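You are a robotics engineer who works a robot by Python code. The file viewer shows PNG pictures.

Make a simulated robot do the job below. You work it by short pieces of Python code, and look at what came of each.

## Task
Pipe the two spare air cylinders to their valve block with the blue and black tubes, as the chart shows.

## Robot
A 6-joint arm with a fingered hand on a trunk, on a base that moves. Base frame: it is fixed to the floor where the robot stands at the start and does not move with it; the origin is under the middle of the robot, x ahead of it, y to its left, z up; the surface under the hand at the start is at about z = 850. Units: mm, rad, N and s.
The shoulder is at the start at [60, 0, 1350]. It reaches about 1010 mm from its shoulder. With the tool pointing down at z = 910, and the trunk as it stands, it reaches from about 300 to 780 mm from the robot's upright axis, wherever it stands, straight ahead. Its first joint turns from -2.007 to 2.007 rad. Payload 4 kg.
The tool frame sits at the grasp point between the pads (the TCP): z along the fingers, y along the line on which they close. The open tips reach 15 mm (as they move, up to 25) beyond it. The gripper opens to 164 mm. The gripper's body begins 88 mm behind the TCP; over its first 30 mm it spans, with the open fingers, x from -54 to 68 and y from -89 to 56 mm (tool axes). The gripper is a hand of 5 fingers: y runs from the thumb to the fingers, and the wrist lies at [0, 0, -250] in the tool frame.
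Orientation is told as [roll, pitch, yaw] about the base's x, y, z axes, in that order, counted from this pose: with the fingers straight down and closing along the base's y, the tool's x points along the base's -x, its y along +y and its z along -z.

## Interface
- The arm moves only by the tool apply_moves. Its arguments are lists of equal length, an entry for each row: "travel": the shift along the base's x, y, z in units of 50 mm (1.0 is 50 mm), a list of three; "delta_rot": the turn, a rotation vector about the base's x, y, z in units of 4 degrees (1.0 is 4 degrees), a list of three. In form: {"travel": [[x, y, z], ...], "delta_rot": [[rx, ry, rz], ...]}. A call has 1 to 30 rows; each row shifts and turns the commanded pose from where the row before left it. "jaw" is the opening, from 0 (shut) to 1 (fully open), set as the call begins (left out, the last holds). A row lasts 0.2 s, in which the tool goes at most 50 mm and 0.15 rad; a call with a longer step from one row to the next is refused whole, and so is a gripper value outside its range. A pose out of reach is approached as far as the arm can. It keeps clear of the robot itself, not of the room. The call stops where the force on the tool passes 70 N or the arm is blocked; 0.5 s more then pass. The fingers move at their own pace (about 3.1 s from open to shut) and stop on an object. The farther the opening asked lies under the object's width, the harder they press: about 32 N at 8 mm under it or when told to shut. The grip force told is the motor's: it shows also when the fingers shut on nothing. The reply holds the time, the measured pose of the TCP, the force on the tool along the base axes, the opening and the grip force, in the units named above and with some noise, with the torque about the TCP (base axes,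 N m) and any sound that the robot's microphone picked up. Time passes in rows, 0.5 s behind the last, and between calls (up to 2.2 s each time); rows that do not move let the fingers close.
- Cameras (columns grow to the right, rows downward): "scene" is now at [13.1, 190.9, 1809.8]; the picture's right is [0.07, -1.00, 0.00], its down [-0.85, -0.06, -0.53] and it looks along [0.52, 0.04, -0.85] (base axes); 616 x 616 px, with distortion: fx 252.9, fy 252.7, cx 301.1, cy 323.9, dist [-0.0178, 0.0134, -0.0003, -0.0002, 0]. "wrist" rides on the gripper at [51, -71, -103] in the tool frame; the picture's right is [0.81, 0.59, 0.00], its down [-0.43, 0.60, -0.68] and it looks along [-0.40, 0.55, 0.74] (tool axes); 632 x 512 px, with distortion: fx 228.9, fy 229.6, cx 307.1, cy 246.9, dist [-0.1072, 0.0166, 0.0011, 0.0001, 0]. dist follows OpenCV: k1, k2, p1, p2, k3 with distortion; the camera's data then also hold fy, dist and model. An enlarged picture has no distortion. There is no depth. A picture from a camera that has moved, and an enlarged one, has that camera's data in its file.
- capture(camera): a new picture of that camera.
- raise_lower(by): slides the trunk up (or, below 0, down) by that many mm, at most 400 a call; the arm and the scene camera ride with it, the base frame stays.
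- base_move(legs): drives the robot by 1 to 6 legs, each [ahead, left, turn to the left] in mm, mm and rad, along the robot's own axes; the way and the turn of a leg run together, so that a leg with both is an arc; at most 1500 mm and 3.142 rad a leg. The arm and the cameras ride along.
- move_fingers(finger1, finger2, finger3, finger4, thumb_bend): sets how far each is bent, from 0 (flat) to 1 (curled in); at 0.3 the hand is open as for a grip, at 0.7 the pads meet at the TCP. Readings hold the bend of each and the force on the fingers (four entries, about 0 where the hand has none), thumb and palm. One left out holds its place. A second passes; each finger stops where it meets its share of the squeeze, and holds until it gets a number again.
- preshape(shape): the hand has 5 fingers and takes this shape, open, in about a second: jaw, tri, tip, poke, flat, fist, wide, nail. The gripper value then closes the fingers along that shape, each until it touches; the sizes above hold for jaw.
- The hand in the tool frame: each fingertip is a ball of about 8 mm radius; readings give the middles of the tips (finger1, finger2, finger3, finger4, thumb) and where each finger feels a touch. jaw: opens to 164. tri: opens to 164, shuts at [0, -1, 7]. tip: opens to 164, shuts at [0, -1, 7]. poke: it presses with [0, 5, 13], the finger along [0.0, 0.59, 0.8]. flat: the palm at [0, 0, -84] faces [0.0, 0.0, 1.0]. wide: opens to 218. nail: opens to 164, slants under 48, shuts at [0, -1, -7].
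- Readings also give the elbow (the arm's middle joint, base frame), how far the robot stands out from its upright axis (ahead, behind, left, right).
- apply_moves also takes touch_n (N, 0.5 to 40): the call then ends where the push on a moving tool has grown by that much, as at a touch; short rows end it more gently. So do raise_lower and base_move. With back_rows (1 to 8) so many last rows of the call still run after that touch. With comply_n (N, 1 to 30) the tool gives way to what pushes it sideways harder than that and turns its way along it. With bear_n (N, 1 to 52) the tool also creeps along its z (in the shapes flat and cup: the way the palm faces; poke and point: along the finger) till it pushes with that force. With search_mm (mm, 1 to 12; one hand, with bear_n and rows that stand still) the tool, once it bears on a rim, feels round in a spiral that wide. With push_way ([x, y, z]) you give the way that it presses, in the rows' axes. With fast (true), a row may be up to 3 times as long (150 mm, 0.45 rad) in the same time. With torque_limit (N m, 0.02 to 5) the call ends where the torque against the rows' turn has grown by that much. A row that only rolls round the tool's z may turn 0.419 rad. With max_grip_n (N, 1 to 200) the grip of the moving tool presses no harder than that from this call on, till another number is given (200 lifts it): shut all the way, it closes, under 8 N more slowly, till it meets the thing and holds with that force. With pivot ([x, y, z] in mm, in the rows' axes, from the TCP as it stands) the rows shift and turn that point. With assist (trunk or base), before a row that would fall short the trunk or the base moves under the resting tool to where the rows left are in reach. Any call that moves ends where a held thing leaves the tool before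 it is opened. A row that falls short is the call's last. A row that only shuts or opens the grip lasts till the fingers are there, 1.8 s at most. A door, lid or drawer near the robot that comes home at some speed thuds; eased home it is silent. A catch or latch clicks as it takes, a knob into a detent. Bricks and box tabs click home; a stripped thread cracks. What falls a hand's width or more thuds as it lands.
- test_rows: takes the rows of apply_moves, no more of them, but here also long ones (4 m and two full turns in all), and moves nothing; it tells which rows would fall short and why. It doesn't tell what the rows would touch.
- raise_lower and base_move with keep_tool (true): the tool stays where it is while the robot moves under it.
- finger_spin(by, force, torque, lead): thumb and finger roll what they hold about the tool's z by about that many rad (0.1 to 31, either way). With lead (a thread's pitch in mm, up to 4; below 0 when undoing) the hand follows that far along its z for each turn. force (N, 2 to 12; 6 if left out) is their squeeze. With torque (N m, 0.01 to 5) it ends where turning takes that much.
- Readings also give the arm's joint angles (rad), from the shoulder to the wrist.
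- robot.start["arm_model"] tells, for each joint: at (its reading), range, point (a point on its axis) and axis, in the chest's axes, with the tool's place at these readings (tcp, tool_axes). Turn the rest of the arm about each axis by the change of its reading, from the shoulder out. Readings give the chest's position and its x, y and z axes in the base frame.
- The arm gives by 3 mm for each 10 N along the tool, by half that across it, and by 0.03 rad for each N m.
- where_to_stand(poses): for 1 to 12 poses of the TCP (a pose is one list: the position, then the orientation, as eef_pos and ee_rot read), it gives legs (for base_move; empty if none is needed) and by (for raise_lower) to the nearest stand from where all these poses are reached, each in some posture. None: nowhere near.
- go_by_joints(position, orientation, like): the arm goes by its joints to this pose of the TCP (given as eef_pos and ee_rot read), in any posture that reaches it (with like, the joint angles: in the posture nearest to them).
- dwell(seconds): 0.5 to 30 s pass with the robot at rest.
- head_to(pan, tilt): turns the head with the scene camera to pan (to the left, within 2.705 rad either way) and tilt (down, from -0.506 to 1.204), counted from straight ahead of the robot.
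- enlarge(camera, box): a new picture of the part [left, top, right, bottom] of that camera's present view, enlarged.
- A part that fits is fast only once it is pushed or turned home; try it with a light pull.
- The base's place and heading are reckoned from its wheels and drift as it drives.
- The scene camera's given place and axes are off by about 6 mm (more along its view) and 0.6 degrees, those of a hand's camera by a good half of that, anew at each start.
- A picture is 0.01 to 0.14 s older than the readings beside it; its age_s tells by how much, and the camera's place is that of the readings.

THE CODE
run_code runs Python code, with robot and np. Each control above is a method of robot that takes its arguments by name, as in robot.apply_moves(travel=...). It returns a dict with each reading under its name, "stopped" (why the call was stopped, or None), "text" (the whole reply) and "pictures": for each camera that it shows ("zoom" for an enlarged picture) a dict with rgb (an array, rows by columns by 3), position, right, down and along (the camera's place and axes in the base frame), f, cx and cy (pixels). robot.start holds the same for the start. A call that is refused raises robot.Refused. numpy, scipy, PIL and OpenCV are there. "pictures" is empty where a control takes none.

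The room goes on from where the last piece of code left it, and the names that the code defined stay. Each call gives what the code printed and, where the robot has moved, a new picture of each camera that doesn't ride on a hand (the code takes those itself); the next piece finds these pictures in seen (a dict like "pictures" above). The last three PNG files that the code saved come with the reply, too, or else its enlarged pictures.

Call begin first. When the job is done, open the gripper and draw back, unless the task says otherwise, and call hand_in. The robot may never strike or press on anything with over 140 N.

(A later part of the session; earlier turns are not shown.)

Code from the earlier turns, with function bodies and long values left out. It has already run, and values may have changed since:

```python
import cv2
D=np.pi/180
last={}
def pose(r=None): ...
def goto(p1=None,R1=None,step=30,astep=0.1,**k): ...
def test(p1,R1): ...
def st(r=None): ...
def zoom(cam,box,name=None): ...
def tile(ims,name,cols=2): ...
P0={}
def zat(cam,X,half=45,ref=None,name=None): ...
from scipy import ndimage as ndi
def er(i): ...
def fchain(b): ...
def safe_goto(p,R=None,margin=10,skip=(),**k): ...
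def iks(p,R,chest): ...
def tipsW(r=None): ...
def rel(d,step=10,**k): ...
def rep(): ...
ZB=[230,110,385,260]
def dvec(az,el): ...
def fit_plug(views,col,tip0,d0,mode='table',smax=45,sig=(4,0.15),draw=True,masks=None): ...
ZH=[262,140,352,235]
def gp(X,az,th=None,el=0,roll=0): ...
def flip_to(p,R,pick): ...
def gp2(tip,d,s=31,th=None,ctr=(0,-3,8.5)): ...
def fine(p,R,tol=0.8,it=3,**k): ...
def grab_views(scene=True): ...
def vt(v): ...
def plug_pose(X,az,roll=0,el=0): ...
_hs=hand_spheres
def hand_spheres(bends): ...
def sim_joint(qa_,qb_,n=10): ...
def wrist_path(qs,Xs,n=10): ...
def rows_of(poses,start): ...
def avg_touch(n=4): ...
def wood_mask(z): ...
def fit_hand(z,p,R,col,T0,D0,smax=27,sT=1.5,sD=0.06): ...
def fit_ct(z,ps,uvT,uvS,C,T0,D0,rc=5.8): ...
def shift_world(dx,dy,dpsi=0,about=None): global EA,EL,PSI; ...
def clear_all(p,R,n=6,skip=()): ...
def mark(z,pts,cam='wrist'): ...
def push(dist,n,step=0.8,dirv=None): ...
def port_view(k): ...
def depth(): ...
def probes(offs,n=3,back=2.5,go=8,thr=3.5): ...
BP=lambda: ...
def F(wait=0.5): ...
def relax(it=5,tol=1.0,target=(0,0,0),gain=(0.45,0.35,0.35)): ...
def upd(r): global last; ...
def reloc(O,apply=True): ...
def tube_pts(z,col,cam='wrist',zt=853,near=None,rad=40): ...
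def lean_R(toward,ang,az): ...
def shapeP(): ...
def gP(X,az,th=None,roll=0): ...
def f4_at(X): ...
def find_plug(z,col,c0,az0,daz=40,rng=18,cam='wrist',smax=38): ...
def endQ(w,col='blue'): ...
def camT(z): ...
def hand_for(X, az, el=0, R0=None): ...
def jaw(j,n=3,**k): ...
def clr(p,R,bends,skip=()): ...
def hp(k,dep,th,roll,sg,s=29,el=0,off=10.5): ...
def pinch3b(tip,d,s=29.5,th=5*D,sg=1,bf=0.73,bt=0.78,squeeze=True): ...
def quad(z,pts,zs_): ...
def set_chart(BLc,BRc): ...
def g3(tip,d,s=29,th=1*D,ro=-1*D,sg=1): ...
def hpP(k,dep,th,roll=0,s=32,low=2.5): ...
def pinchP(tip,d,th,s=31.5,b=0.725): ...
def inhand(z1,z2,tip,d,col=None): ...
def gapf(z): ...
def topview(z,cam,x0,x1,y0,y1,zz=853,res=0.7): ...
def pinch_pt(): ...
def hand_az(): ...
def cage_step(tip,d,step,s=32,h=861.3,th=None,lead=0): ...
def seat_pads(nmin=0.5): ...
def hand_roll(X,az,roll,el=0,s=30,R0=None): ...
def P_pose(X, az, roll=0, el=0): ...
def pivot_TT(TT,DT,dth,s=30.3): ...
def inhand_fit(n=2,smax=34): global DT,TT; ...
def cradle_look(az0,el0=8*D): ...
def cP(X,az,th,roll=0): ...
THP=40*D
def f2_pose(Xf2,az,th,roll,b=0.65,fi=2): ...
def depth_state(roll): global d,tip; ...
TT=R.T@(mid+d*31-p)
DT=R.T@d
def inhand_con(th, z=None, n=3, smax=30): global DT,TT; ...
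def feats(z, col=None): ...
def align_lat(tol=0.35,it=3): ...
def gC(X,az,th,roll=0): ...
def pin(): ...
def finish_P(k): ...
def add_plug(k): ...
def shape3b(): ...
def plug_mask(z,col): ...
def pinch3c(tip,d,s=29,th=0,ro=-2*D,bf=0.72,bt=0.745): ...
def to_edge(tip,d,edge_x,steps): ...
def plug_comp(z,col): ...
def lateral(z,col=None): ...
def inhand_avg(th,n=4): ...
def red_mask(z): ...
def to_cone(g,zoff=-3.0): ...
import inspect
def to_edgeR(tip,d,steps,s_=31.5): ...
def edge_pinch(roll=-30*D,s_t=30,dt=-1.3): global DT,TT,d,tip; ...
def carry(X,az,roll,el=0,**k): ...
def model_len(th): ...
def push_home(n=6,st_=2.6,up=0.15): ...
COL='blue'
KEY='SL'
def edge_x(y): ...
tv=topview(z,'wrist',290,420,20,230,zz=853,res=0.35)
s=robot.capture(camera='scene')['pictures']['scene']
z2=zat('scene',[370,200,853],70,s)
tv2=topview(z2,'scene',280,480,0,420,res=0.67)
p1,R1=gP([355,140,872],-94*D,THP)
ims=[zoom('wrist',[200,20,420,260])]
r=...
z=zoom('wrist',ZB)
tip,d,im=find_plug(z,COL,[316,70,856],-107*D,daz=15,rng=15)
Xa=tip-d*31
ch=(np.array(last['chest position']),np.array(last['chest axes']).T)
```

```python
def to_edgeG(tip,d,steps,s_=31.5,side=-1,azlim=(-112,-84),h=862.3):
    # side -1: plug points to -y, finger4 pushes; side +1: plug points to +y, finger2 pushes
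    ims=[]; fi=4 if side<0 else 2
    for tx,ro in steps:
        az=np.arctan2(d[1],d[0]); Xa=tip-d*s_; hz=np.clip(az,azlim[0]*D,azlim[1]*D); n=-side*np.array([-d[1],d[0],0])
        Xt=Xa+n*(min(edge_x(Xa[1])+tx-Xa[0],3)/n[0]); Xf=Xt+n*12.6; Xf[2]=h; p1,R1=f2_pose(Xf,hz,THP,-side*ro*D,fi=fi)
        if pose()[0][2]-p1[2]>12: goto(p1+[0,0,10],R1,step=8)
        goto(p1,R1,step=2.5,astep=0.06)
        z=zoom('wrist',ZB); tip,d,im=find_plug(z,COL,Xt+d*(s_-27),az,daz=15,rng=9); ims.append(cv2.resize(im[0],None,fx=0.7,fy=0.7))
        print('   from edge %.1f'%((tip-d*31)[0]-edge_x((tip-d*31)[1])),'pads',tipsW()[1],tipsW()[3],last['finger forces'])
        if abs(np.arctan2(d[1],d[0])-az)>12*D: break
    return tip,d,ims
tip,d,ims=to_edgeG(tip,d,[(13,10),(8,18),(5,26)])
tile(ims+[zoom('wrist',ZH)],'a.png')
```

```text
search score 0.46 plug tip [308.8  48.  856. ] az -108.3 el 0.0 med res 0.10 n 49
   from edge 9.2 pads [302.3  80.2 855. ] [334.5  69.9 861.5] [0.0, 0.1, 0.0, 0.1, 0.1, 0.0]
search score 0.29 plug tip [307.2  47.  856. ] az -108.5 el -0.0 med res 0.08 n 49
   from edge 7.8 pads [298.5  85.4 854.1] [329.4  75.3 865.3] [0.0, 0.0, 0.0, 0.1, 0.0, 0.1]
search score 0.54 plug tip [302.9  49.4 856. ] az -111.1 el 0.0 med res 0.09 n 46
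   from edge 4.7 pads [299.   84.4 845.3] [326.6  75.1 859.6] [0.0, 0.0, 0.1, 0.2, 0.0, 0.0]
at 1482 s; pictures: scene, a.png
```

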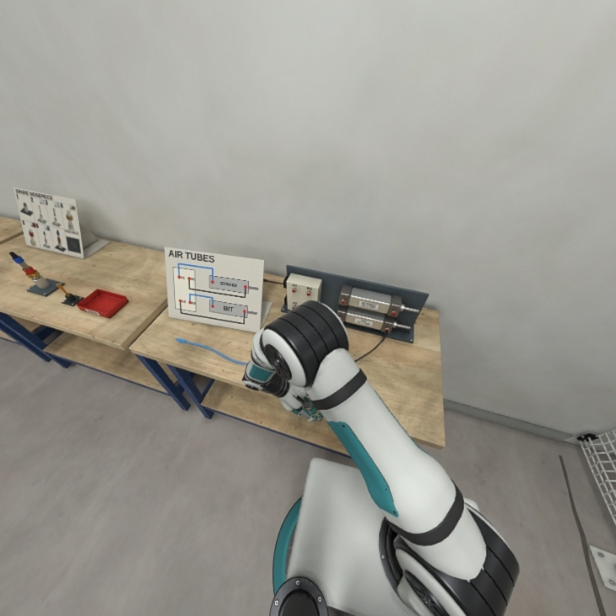

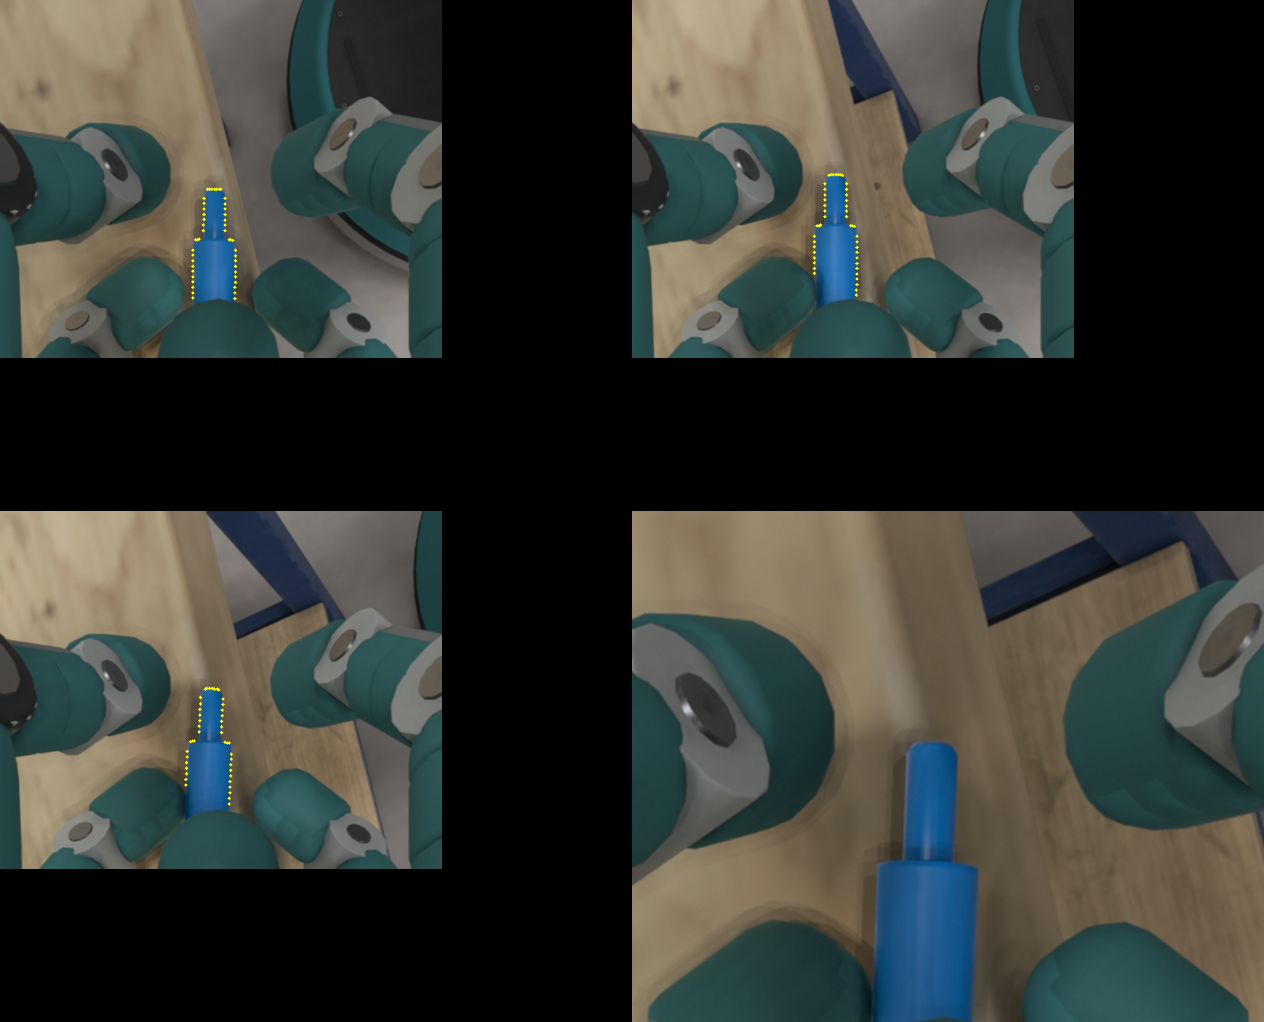

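```python
tip,d,ims0=to_edgeG(tip,d,[(4,30)],s_=31)
ims=edge_pinch(30*D)
if len(ims)>1: ims.append(inhand_con(38.5*D,ims[-1])); print(feats(ims[2]))
tile(ims,'a.png')
```

```text
search score 0.21 plug tip [300.8  49.8 856. ] az -111.3 el -0.0 med res 0.08 n 46
   from edge 2.7 pads [296.6  85.1 845.4] [322.6  74.9 862. ] [0.0, 0.1, 0.0, 0.0, 0.1, 0.0]
plug tip [299.9  50.1 856. ] az -111.7 el 0.0 med res 0.10 n 47
   s 31.0 depth -0.6 side -1.5 pads [298.11157058713894, 83.78294764946507, 847.4994496504173] [0.57, 0.67, 1.0, 0.66, 0.57]
plug tip [299.4  50.9 856. ] az -112.4 el -0.0 med res 0.07 n 45
   s 29.0 depth -1.8 side -0.9 pads [298.21157058713897, 82.08294764946508, 846.7994496504174] [0.57, 0.67, 1.0, 0.66, 0.57]
 tcp z 861.2 F [0.25, -0.08, 0.02] bend [0.57, 0.7, 1.0, 0.68, 0.57] ff [0.1, 10.0, 0.0, 9.5, 0.0, 0.0] P [298.4  78.4 853.8] [316.7  71.1 861.6] d 21.2 [None, array([303.2,  77.1, 855.6]), None, array([312.8,  73.6, 861.9]), None]
91.3
 tcp z 872.3 F None bend [0.57, 0.7, 1.0, 0.68, 0.57] ff [0.0, 10.0, 0.1, 9.5, 0.0, 0.1] P [291.9  81.  864.9] [310.2  73.7 872.7] d 21.2 [None, array([297. ,  79.4, 867. ]), None, array([305.9,  76. , 873. ]), None]
91.3
in hand: s 28.3 side 0.1 yaw -0.4 mid [-1.5 -1.3  5.2] res 0.90 px
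[219.6 347.3 301.  299.5 104. ]
at 1486 s; pictures: scene, a.png
```

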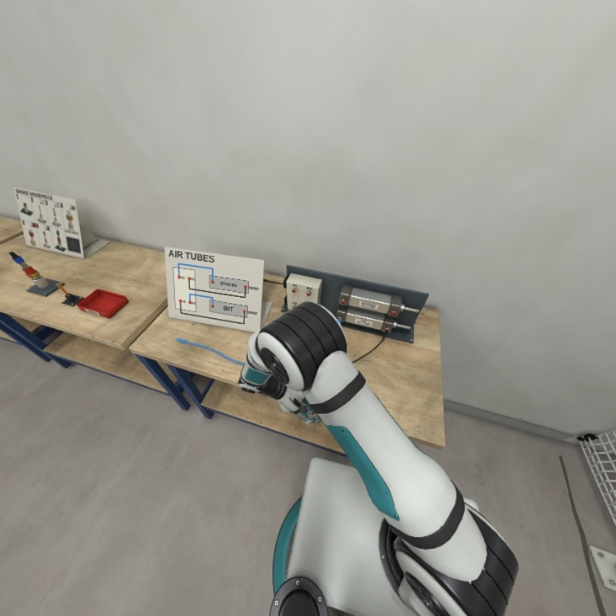

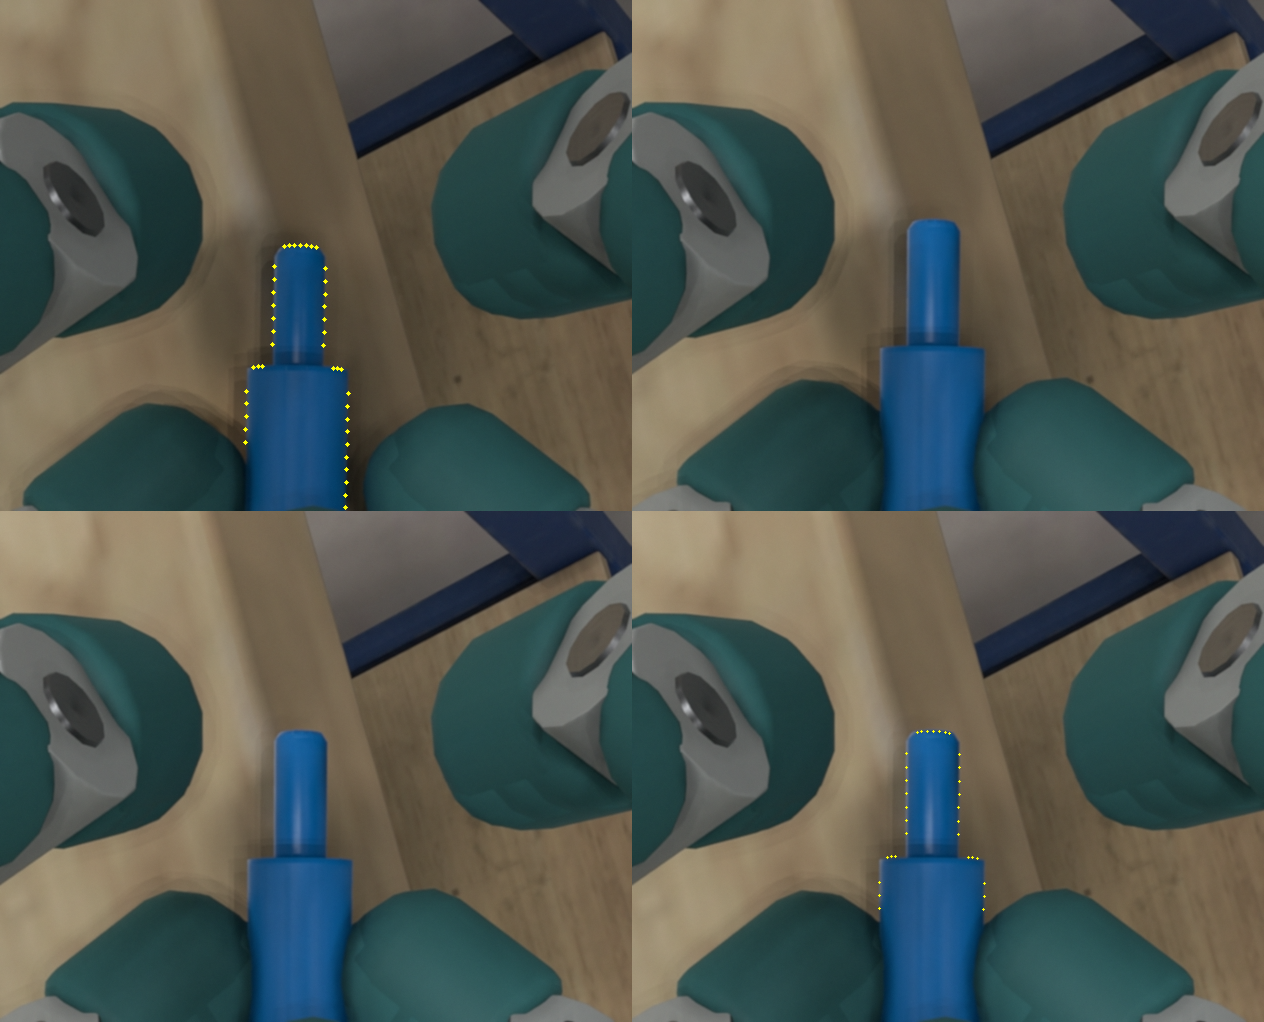

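```python
ims=[]
ok=carry([335,25,915],-90*D,20*D,margin=5,skip=('table',))
ok=ok and carry([440,20,985],-45*D,6*D)
ok=ok and carry(P0['SL']-EA*25,PSI,0,margin=5)
tile(ims,'a.png',3)
```

```text
gap 91.0 feats [220.1 349.3 300.  299.  103.1] ff [0.0, 10.0, 0.0, 9.6, 0.0, 0.0] q [-0.9  0.7  0.   2.  -0.8  1.  -0.5] t 1487.9
gap 89.3 feats [221.  351.4 300.5 298.  102.8] ff [0.1, 9.9, 0.0, 9.8, 0.0, 0.0] q [-0.8  0.4  0.   2.2 -1.1  0.8 -1.3] t 1490.2
gap 85.0 feats [196.7 353.9 299.  292.  105.8] ff [0.1, 9.6, 0.0, 9.5, 0.0, 0.1] q [-0.5  0.5  0.   1.9 -1.2  0.4 -2.1] t 1492.9
at 1493 s; pictures: scene, a.png
```

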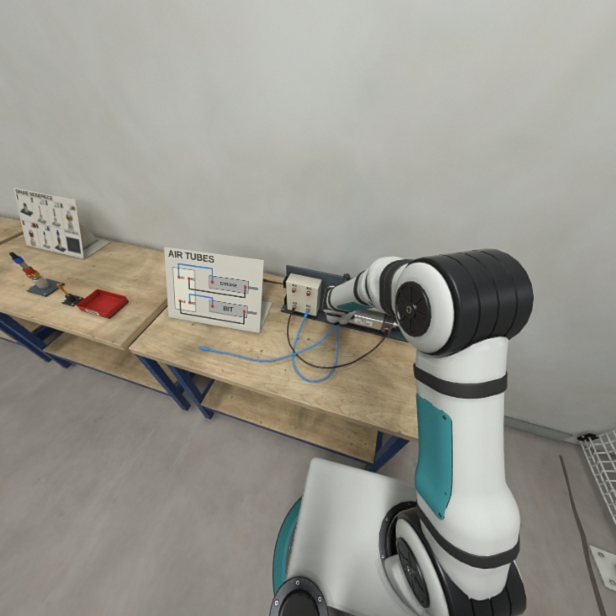

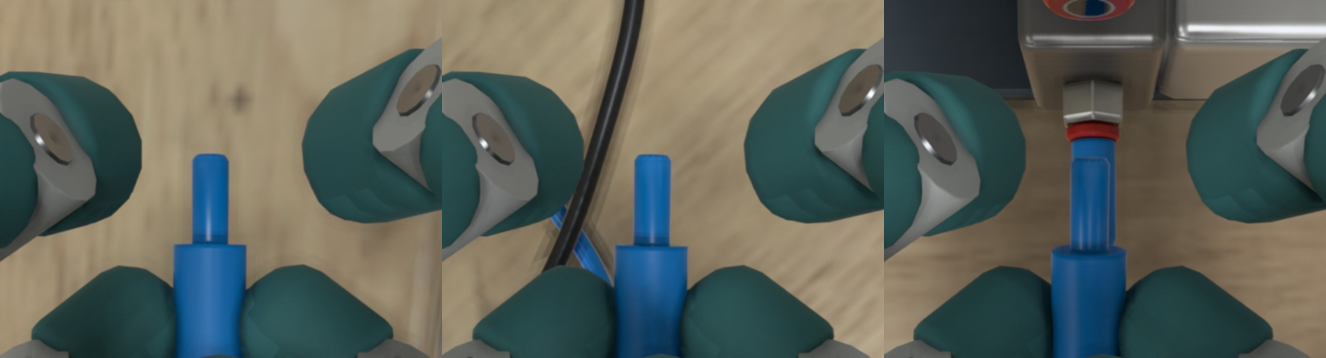

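```python
def repitch(th,slide=0):
    global TT,DT
    mid=np.mean([last['touch'][1],last['touch'][3]],0) if 'MID' not in globals() or MID is None else MID
    Fw=-er(3); Lf=np.cross([0,0,-1.],Fw); s=(TT-mid)@DT; base=TT-DT*s; yaw=np.arcsin(DT@Lf)
    dd=Fw*np.cos(th)+np.array([0,0,np.sin(th)]); DT=dd*np.cos(yaw)+Lf*np.sin(yaw); TT=base+DT*(s+slide); print('s %.1f'%(s+slide))
MID=None
def collar(z):
    rm=red_mask(z); lab,n=ndi.label(rm); k=1+np.argmax(ndi.sum(rm,lab,range(1,n+1))); rm=ndi.binary_fill_holes(lab==k)
    rows=np.nonzero(rm.any(1))[0]; W=np.array([[v,np.nonzero(rm[v])[0].min(),np.nonzero(rm[v])[0].max()] for v in rows]); wmax=(W[:,2]-W[:,1]).max(); W=W[W[:,2]-W[:,1]>=wmax-3]
    return 0.5*(W[:,1]+W[:,2]).mean(),W[:,0].mean(),wmax+1
def sleeve(z):
    m=plug_mask(z,COL); m[:,:220]=False; m[:,390:]=False; wd=m.sum(1); sh=300+np.argmax(wd[300:]>92)
    C=np.array([[v,np.nonzero(m[v])[0].mean()] for v in range(sh+8,sh+45)]); return C[:,1].mean(),sh,np.median(wd[sh+8:sh+45])
def lateral2(z,du=2.5):
    global GAPMM
    uc,vc,wc=collar(z); us,sh,sw=sleeve(z); GAPMM=(sh-vc)*12/sw-3.2
    print('collar u %.1f v %.1f w %d | sleeve u %.1f sh %d w %.1f gap %.1f'%(uc,vc,wc,us,sh,sw,GAPMM)); return (uc-us-du)*12/sw
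def align2(du=2.5,tol=0.35,it=3):
    for i in range(it):
        z=zoom('wrist',ZH); e=lateral2(z,du); print('  right by %.2f'%e)
        if abs(e)<tol or abs(e)>5: break
        rel(-EL*e)
    return z
repitch(32*D,-0.3)
p1,R1=P_pose(P0[KEY]-EA*4+[0,0,-0.5],PSI); print(clr(p1,R1,last['bend']))
fine(p1,R1,tol=0.8,it=2)
z=align2(); p,R=pose(); print(BP()@(p+R@TT-P0[KEY]),gapf(z),last['finger forces'])
tile([z],'a.png',1)
```

```text
s 28.8
(4.7, 'fitSL', 'f5.2')
collar u 298.7 v 147.9 w 132 | sleeve u 303.3 sh 300 w 62.0 gap 26.2
  right by -1.39
collar u 317.2 v 151.7 w 132 | sleeve u 313.5 sh 300 w 62.0 gap 25.5
  right by 0.24
[-3.8  2.3 -2.1] 0.0 [0.0, 0.0, 0.0, 0.0, 0.0, 0.0]
at 1498 s; pictures: scene, a.png
```

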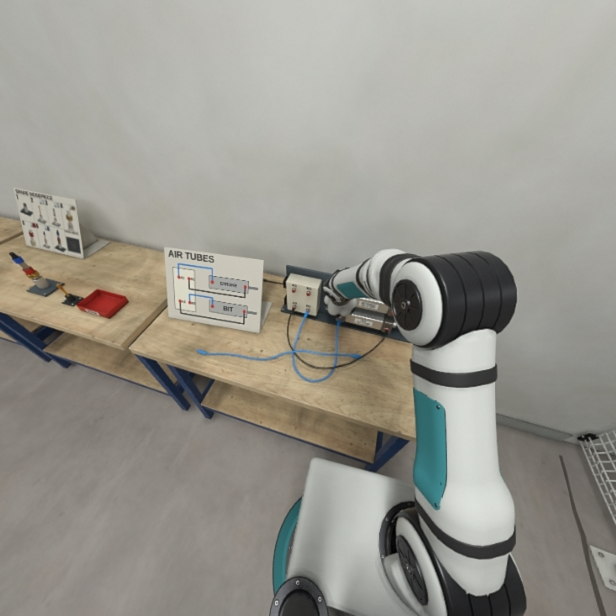

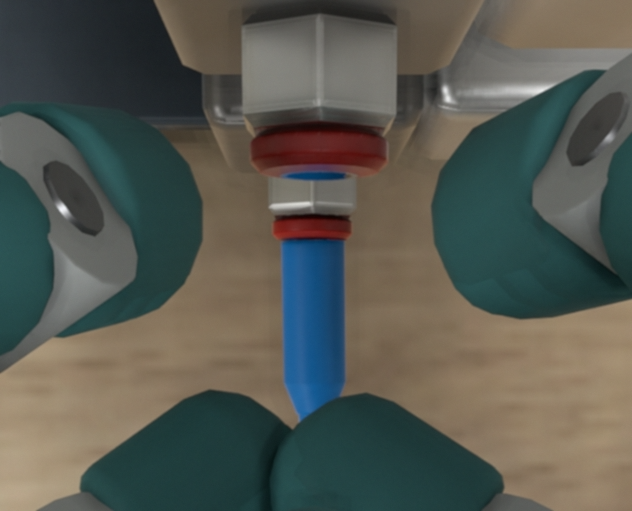

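```python
upd(robot.move_fingers(finger2=0.61,finger4=0.61))
p,R=pose(); goto(p-EA*60+[0,0,20],R,step=15)
safe_goto(*gP([450,-240,1020],-40*D,THP)); st()
s=robot.capture(camera='scene')['pictures']['scene']
z=zat('scene',[480,200,853],120,s)
tv=topview(z,'scene',270,690,-150,700,res=0.8)
tile([tv],'a.png',1); tile([zat('scene',[520,50,853],50,s),z],'b.png')
print(fchain(2,0.68) if 'fchain' in globals() else None); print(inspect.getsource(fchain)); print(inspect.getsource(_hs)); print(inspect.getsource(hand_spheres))
```

```text
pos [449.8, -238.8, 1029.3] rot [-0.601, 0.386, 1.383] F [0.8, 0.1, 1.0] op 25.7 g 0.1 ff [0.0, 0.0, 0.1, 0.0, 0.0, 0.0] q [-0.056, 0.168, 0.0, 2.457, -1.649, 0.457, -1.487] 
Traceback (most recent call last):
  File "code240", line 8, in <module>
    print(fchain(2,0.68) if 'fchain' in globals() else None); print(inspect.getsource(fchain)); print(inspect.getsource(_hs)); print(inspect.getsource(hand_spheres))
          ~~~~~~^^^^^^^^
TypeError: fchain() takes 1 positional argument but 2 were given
at 1503 s; pictures: scene, a.png, b.png
```

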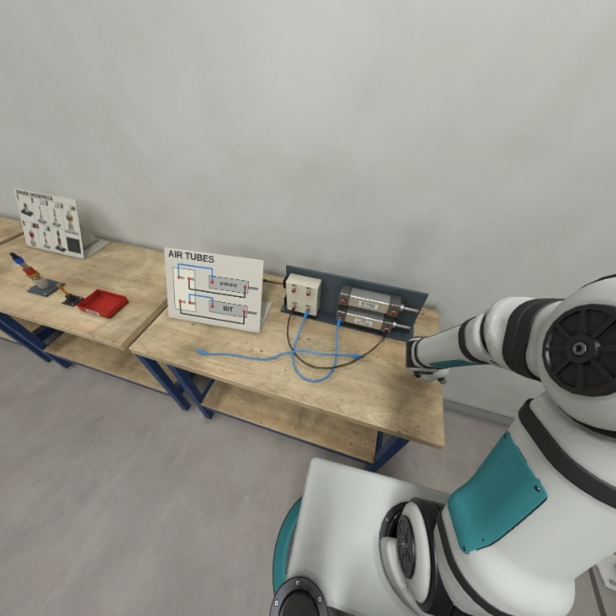

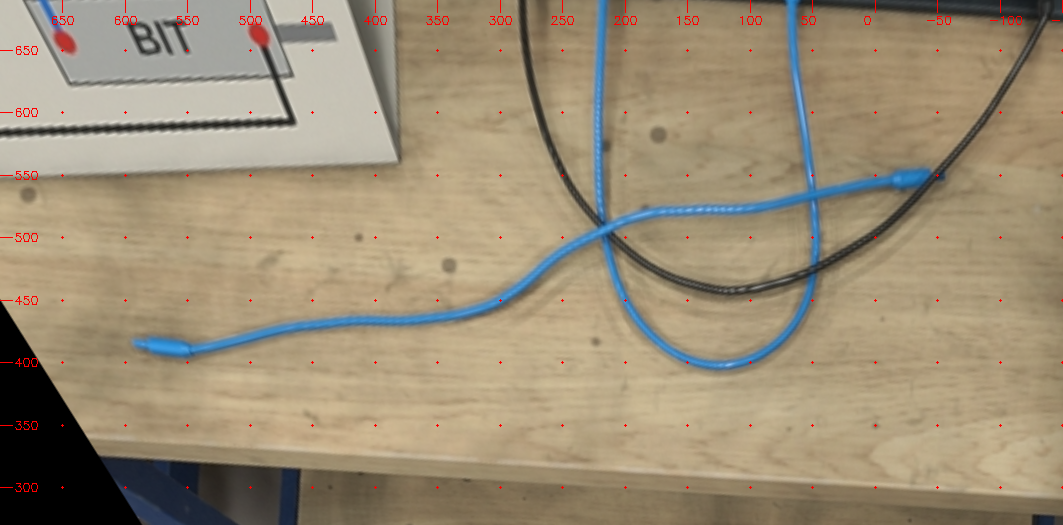

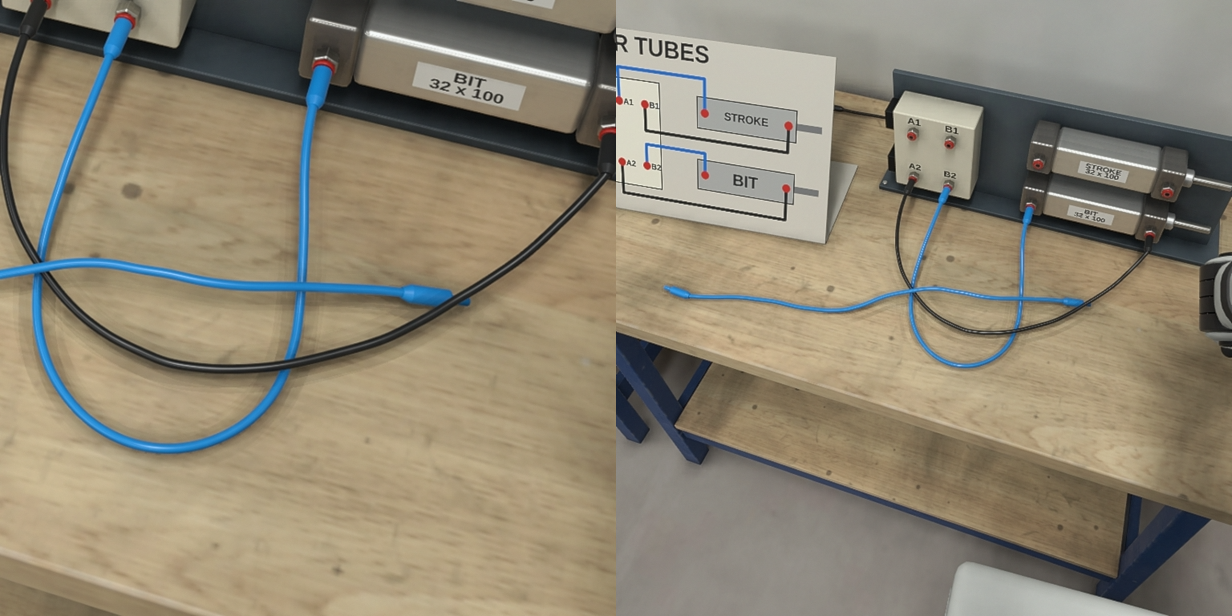

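```python
zs=zat('scene',[540,0,860],30,s)
print(fchain(0.68)); print(fchain(0.6))
safe_goto(*gP([500,-80,990],-60*D,36*D,10*D))
safe_goto(*gP([520,0,955],-80*D,36*D,15*D)); st()
w=robot.capture(camera='wrist')['pictures']['wrist']; zw=zoom('wrist',[200,90,420,270])
tile([w,zw,zs],'a.png')
```

```text
[[ 47.  -89. ]
 [ 42.9 -39.2]
 [ 27.8  -9.8]
 [ 12.1   7. ]]
[[ 47.  -89. ]
 [ 56.9 -40. ]
 [ 44.9  -9.3]
 [ 28.6   7. ]]
pos [518.7, -0.7, 963.6] rot [-0.671, 0.122, 0.67] F [0.0, 0.0, -0.2] op 25.7 g 0.1 ff [0.0, 0.0, 0.0, 0.1, 0.0, 0.1] q [-0.576, 0.698, 0.0, 1.791, -0.894, 0.934, -1.049]
at 1506 s; pictures: scene, a.png
```

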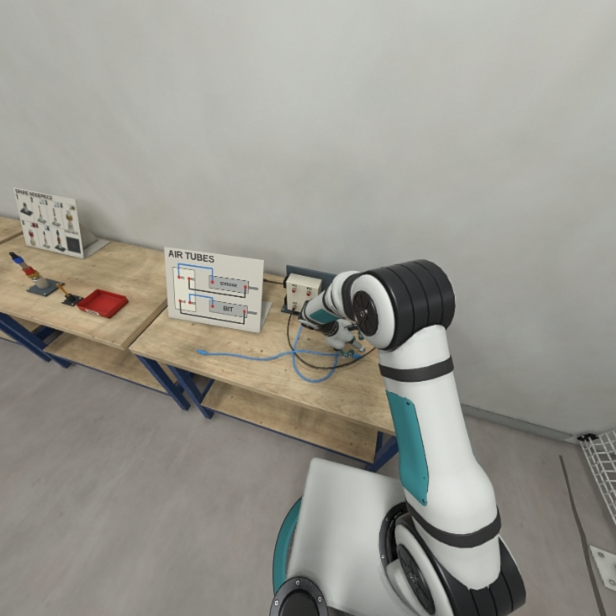

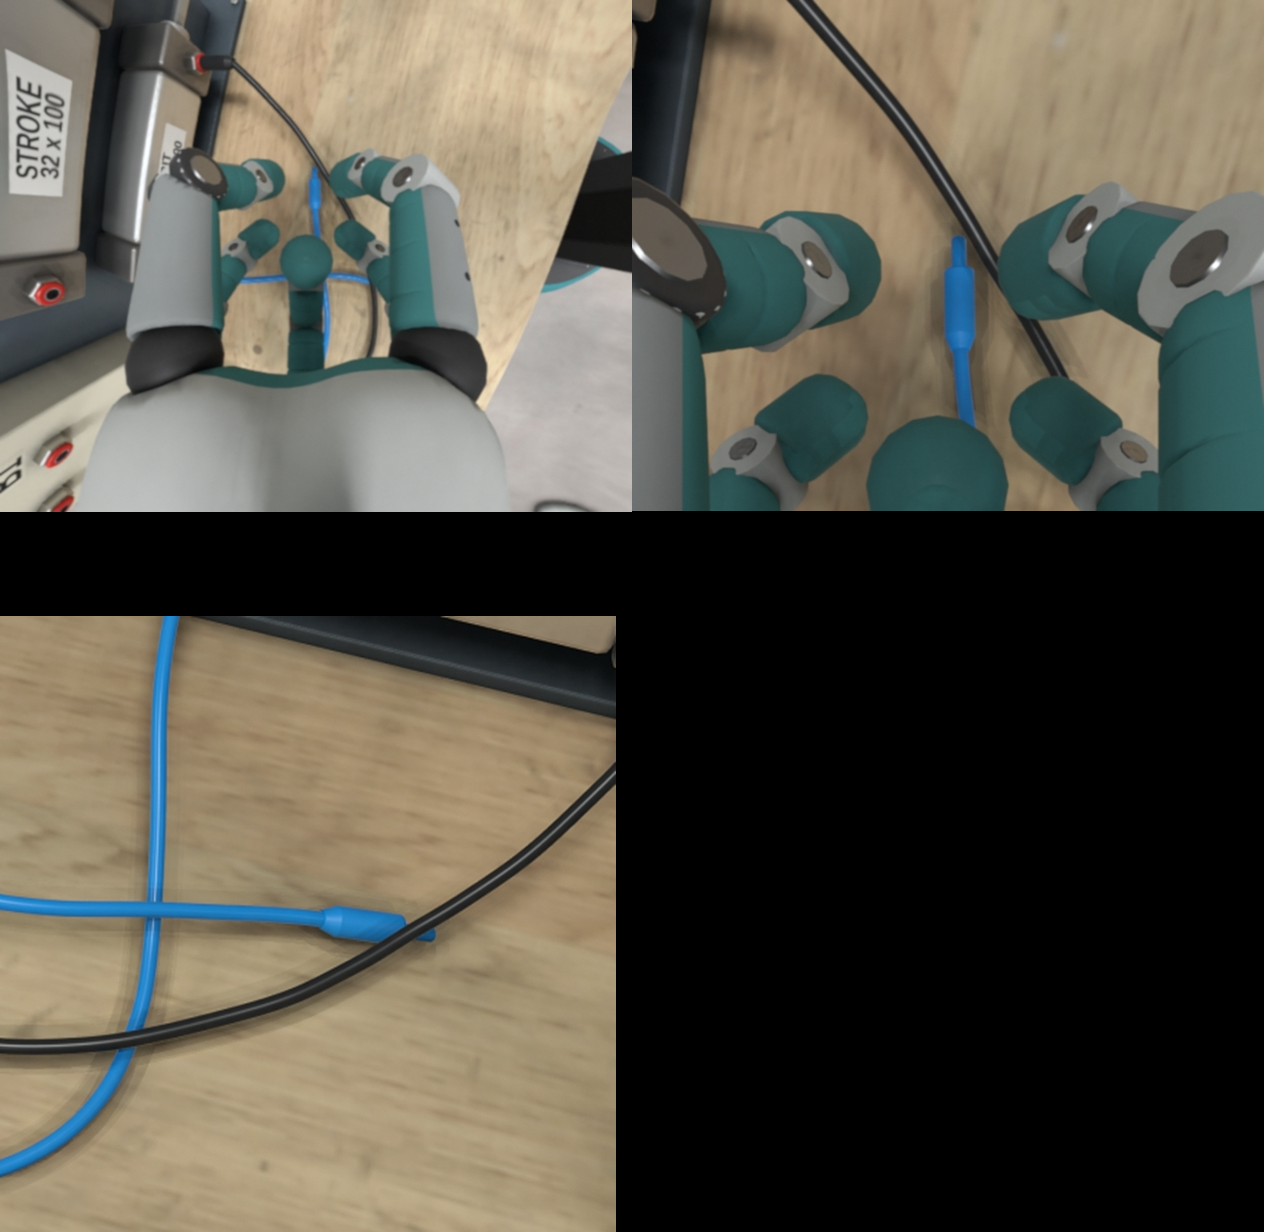

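```python
tip,d,im=find_plug(zw,COL,[546,-30,856],-82*D,daz=15,rng=15,smax=45)
zw2=zat('wrist',tip-d*23,28)
t2,d2,im=fit_plug([(zw2,'wrist'),(zs,'scene')],COL,tip,d,mode='free',sig=(10,0.5))
print(t2-d2*14,t2-d2*30,t2-d2*46)
p,R=pose(); safe_goto(*gP([560,-20,935],-82*D,36*D,-8*D)); zw3=zat('wrist',tip-d*23,32); print(last['joint angles'])
t3,d3,im3=fit_plug([(zw2,'wrist'),(zw3,'wrist'),(zs,'scene')],COL,t2,d2,mode='free',sig=(10,0.5))
print(t3-d3*14,t3-d3*30,t3-d3*46)
tile(im3,'a.png')
```

```text
search score 0.52 plug tip [549.3 -57.4 856. ] az -79.3 el 0.0 med res 0.13 n 63
plug tip [550.5 -55.7 850.9] az -75.1 el -14.8 med res 0.18 n 126
[547.  -42.6 854.5] [543.  -27.7 858.6] [539.  -12.7 862.6]
[-0.457, 0.956, 0.0, 1.335, -0.576, 1.251, -1.625]
plug tip [550.8 -56.1 849.1] az -75.8 el -15.7 med res 0.18 n 187
[547.5 -43.  852.8] [543.7 -28.1 857.2] [540.  -13.1 861.5]
at 1508 s; pictures: scene, a.png
```

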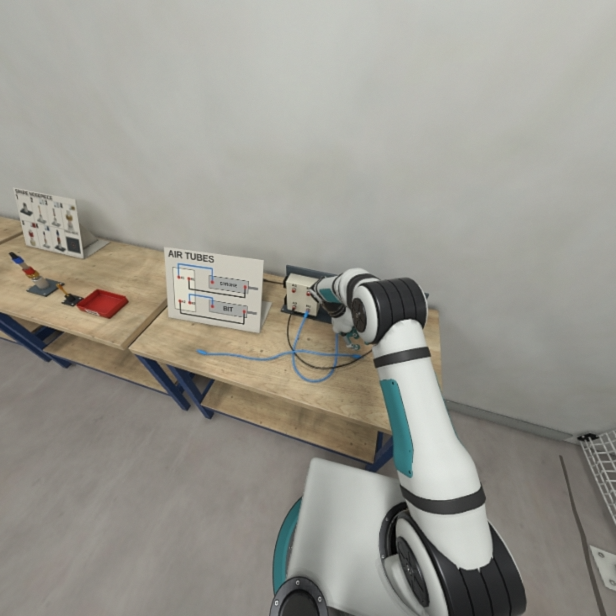

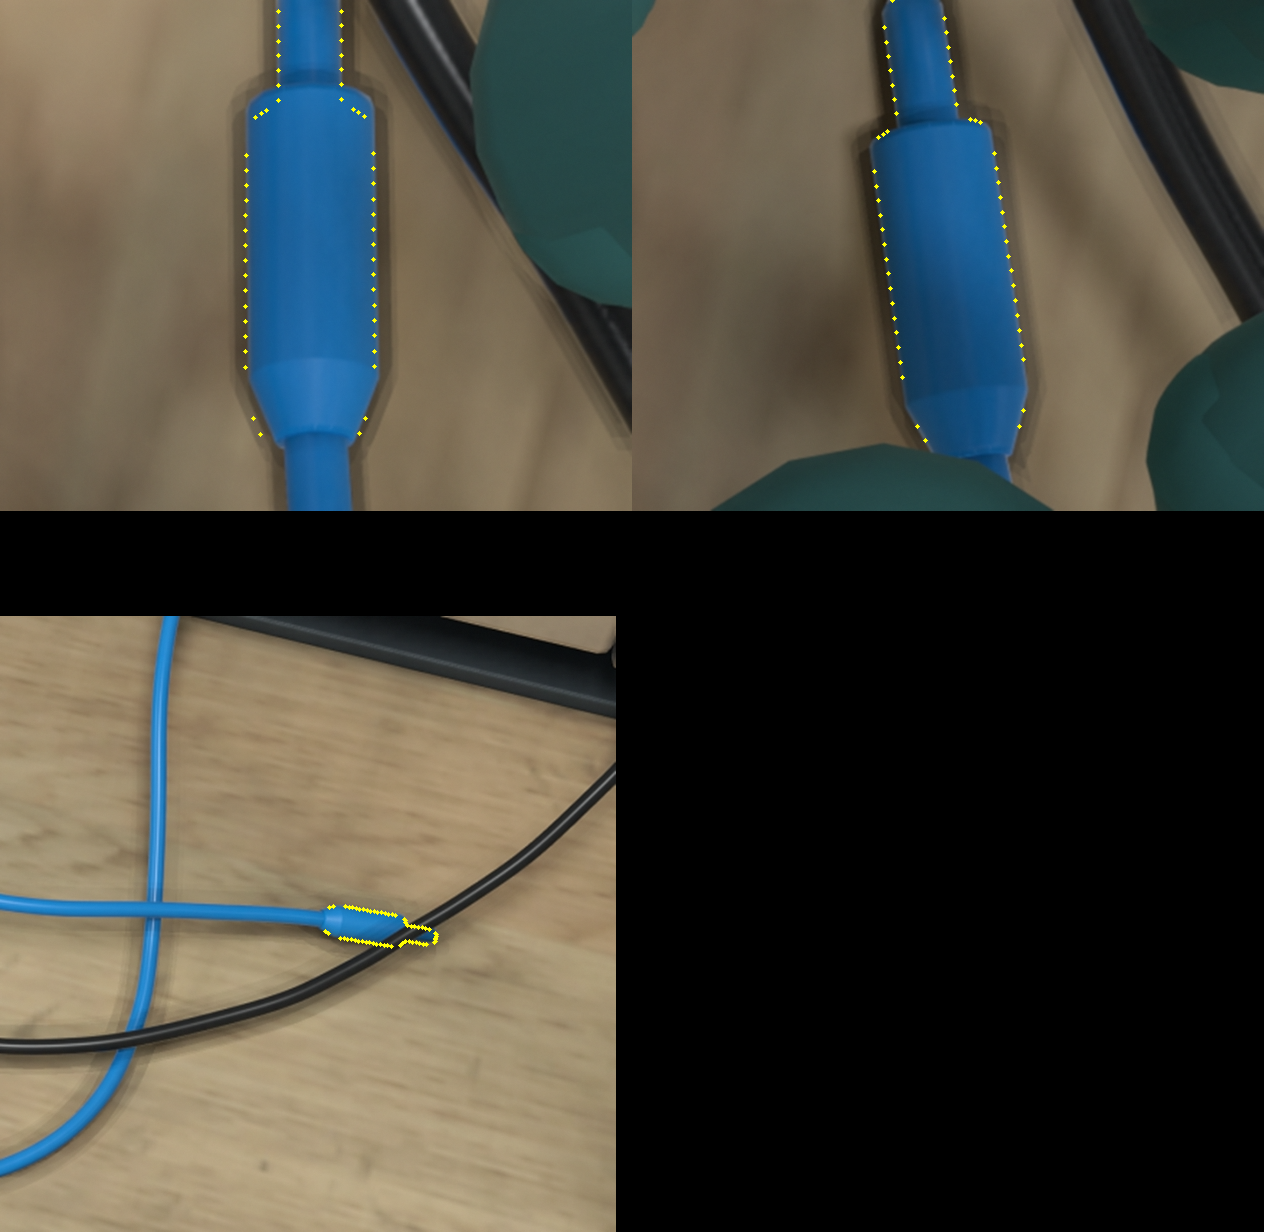

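```python
tip=np.array([550.6,-56.0,853.]); d=dvec(-75.6*D,-13*D)
upd(robot.move_fingers(finger1=0.45,finger2=0.65,finger4=0.65))
Xp=tip-d*35; print(Xp)
p1,R1=gP(Xp+[0,0,25],-75.6*D,27*D,0); print(clr(p1-[0,0,25],R1,last['bend'],skip=('table',)), test(p1,R1))
ch=(np.array(last['chest position']),np.array(last['chest axes']).T); print(np.round(iks(p1-[0,0,25],R1,ch),2))
fine(p1,R1,it=2); z=zoom('wrist',ZB)
t4,d4,im=fit_plug([(z,'wrist')],COL,tip,d,mode='free',sig=(1.5,0.03),smax=38); print(pinch_pt(),t4-d4*35)
tile([im[0],robot.capture(camera='wrist')['pictures']['wrist']],'a.png')
```

```text
[542.1 -23.  860.9]
(13.7, 'plugBL', 'f4.0') every row is in reach
fingertips at the last pose, as now bent (base frame): [[521.0, -75.0, 910.0], [526.0, -25.0, 886.0], [542.0, -20.0, 946.0], [558.0, -17.0, 886.0], [568.0, -44.0, 902.0]]
[[-0.4  0.9  1.6 -0.6  0.8 -1.5]
 [-0.4  0.9  1.6  2.5 -0.8  1.6]]
plug tip [550.4 -56.9 848.7] az -75.5 el -12.4 med res 0.02 n 61
[541.6 -20.5 882.5] [541.9 -23.8 856.2]
at 1511 s; pictures: scene, a.png
```

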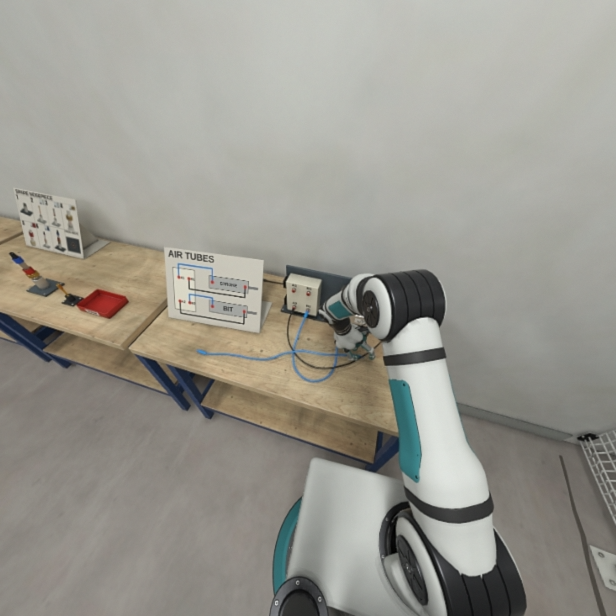

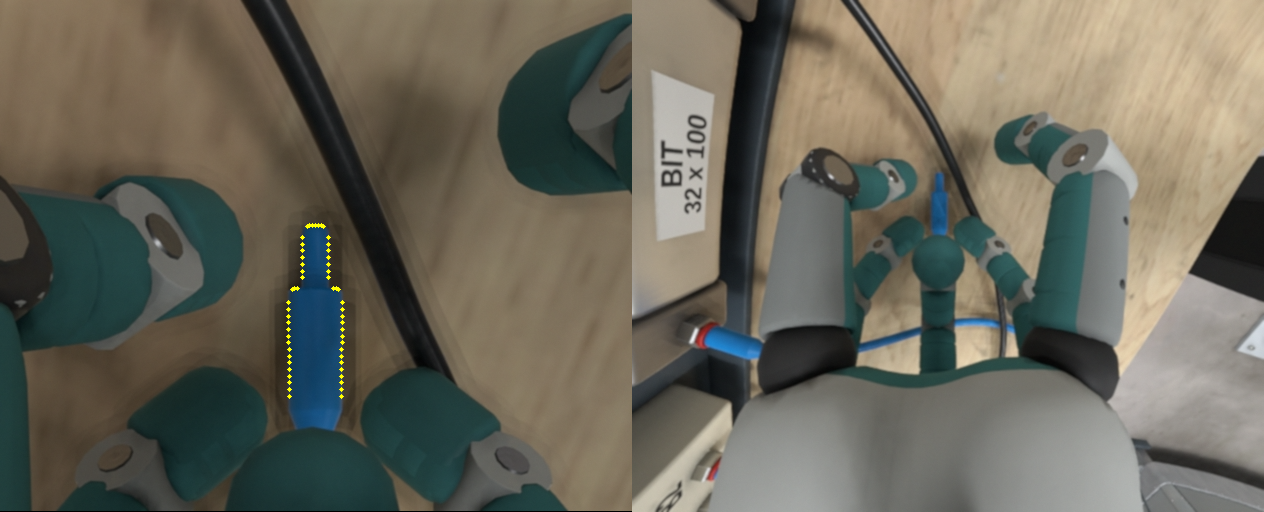

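```python
lf=np.array([-d[1],d[0],0]); lf/=np.linalg.norm(lf); dh=np.array([d[0],d[1],0]); dh/=np.linalg.norm(dh)
rel(lf*2.0+dh*3.0,2); rel([0,0,-14],3); z0=zoom('wrist',ZB); print(tipsW()[[1,3]],last['finger forces'])
r=rel([0,0,-14],0.8,touch_n=1.5); print(r['stopped'],tipsW()[[1,3]],last['finger forces'])
z=zoom('wrist',ZH); t4,d4,im=fit_plug([(z,'wrist')],COL,tip,d,mode='free',sig=(0.5,0.02),smax=32); e=t4-pinch_pt(); print('s',e@d4,'side',e@lf,F())
tile([z0,im[0]],'a.png')
```

```text
[[526.7 -26.1 871.6]
 [559.3 -18.  870.4]] [0.1, 0.0, 0.1, 0.0, 0.1, 0.1]
stopped in row 16: the force on the tool changed by as much as was asked; the commanded pose now lies on the row's line, as far along as the tool got [[528.3 -28.  861. ]
 [562.1 -18.8 859.9]] [0.1, 0.0, 0.0, 1.7, 0.0, 0.1]
plug tip [549.9 -58.7 851. ] az -76.1 el -12.6 med res 0.03 n 53
s 36.60447468944705 side -4.209671427444321 [0.8 0.4 2.3]
at 1517 s; pictures: scene, a.png
```

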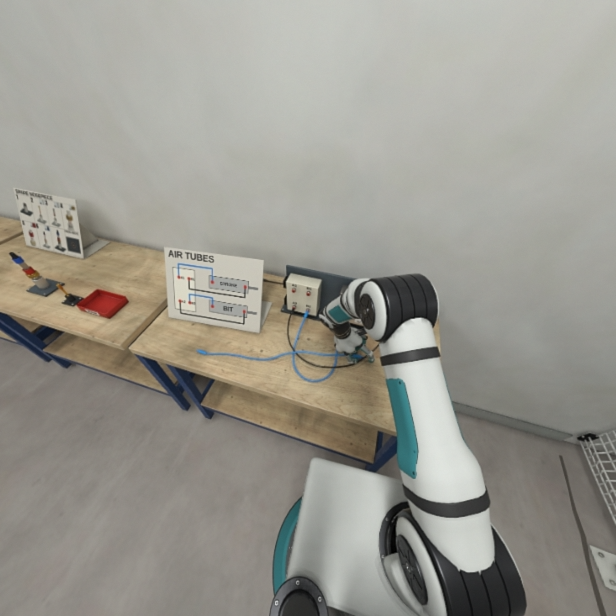

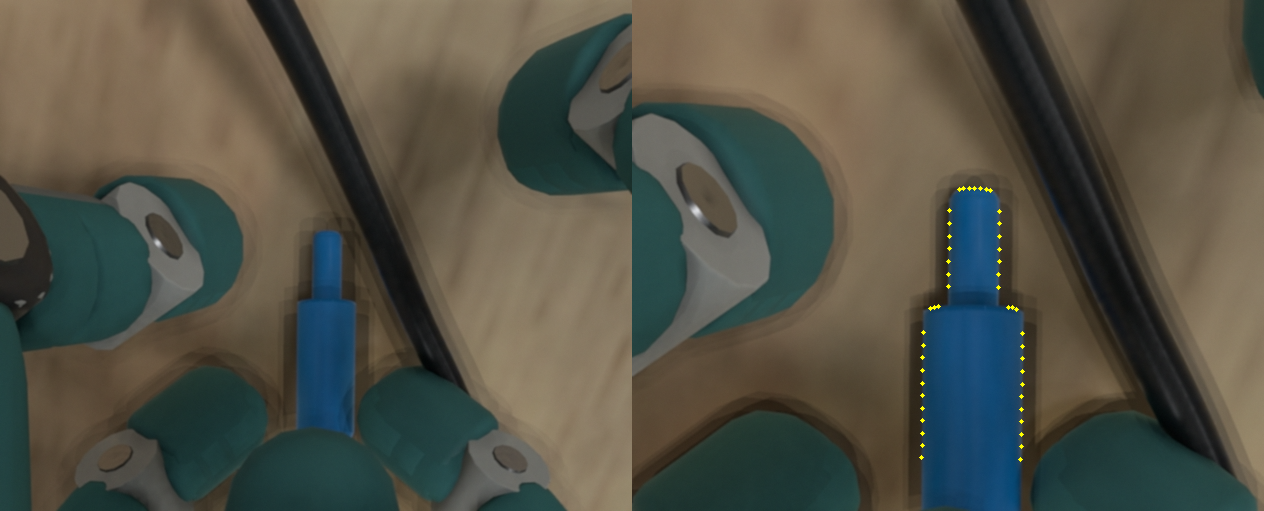

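```python
rel(-lf*3.4+dh*1.5+[0,0,0.5],1.5); upd(robot.move_fingers(finger2=0.664,finger4=0.664)); print(tipsW()[[1,3]],last['finger forces'])
r=rel([0,0,-3],0.5,touch_n=0.8); print(r['stopped'],tipsW()[[1,3]],last['finger forces'])
z=zoom('wrist',ZH); t4,d4,im=fit_plug([(z,'wrist')],COL,tip,d,mode='free',sig=(0.5,0.02),smax=32); e=t4-pinch_pt(); print('s',e@d4,'side',e@lf)
upd(robot.move_fingers(finger2=0.755,finger4=0.755)); rep(); z1=zoom('wrist',ZH); print(gapf(z1),feats(z1))
rel([0,0,8],3); rep(); z2=zoom('wrist',ZH); print(gapf(z2),feats(z2))
tile([im[0],z1,z2],'a.png')
```

```text
[[526.4 -29.6 861.3]
 [557.2 -22.  860.1]] [0.0, 0.0, 0.1, 0.1, 0.0, 0.0]
stopped in row 5: the force on the tool changed by as much as was asked; the commanded pose now lies on the row's line, as far along as the tool got [[526.5 -30.3 861.3]
 [555.9 -23.6 861. ]] [0.0, 0.0, 0.1, 1.5, 0.0, 0.0]
plug tip [548.8 -58.8 850.4] az -76.2 el -12.2 med res 0.04 n 53
s 34.317131631114435 side -0.5794914690619315
 tcp z 868.5 F [-0.15, 0.21, 0.81] bend [0.45, 0.7, 1.0, 0.67, 0.57] ff [0.0, 6.9, 0.1, 7.0, 0.0, 0.0] P [533.1 -31.9 863.8] [554.3 -25.9 862. ] d 22.2 [None, array([538.3, -30.2, 862.1]), None, array([550.3, -26.8, 861.4]), None]
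78.0 [181.  303.  307.5 303.5 101.6]
 tcp z 876.3 F None bend [0.45, 0.7, 1.0, 0.67, 0.57] ff [0.1, 6.9, 0.1, 6.9, 0.0, 0.1] P [532.2 -30.2 871.6] [553.4 -24.2 869.8] d 22.2 [None, array([536.9, -28.5, 869.7]), None, array([549.9, -25.4, 868.7]), None]
78.2 [180.2 302.8 306.5 302.5 101.1]
at 1523 s; pictures: scene, a.png
```

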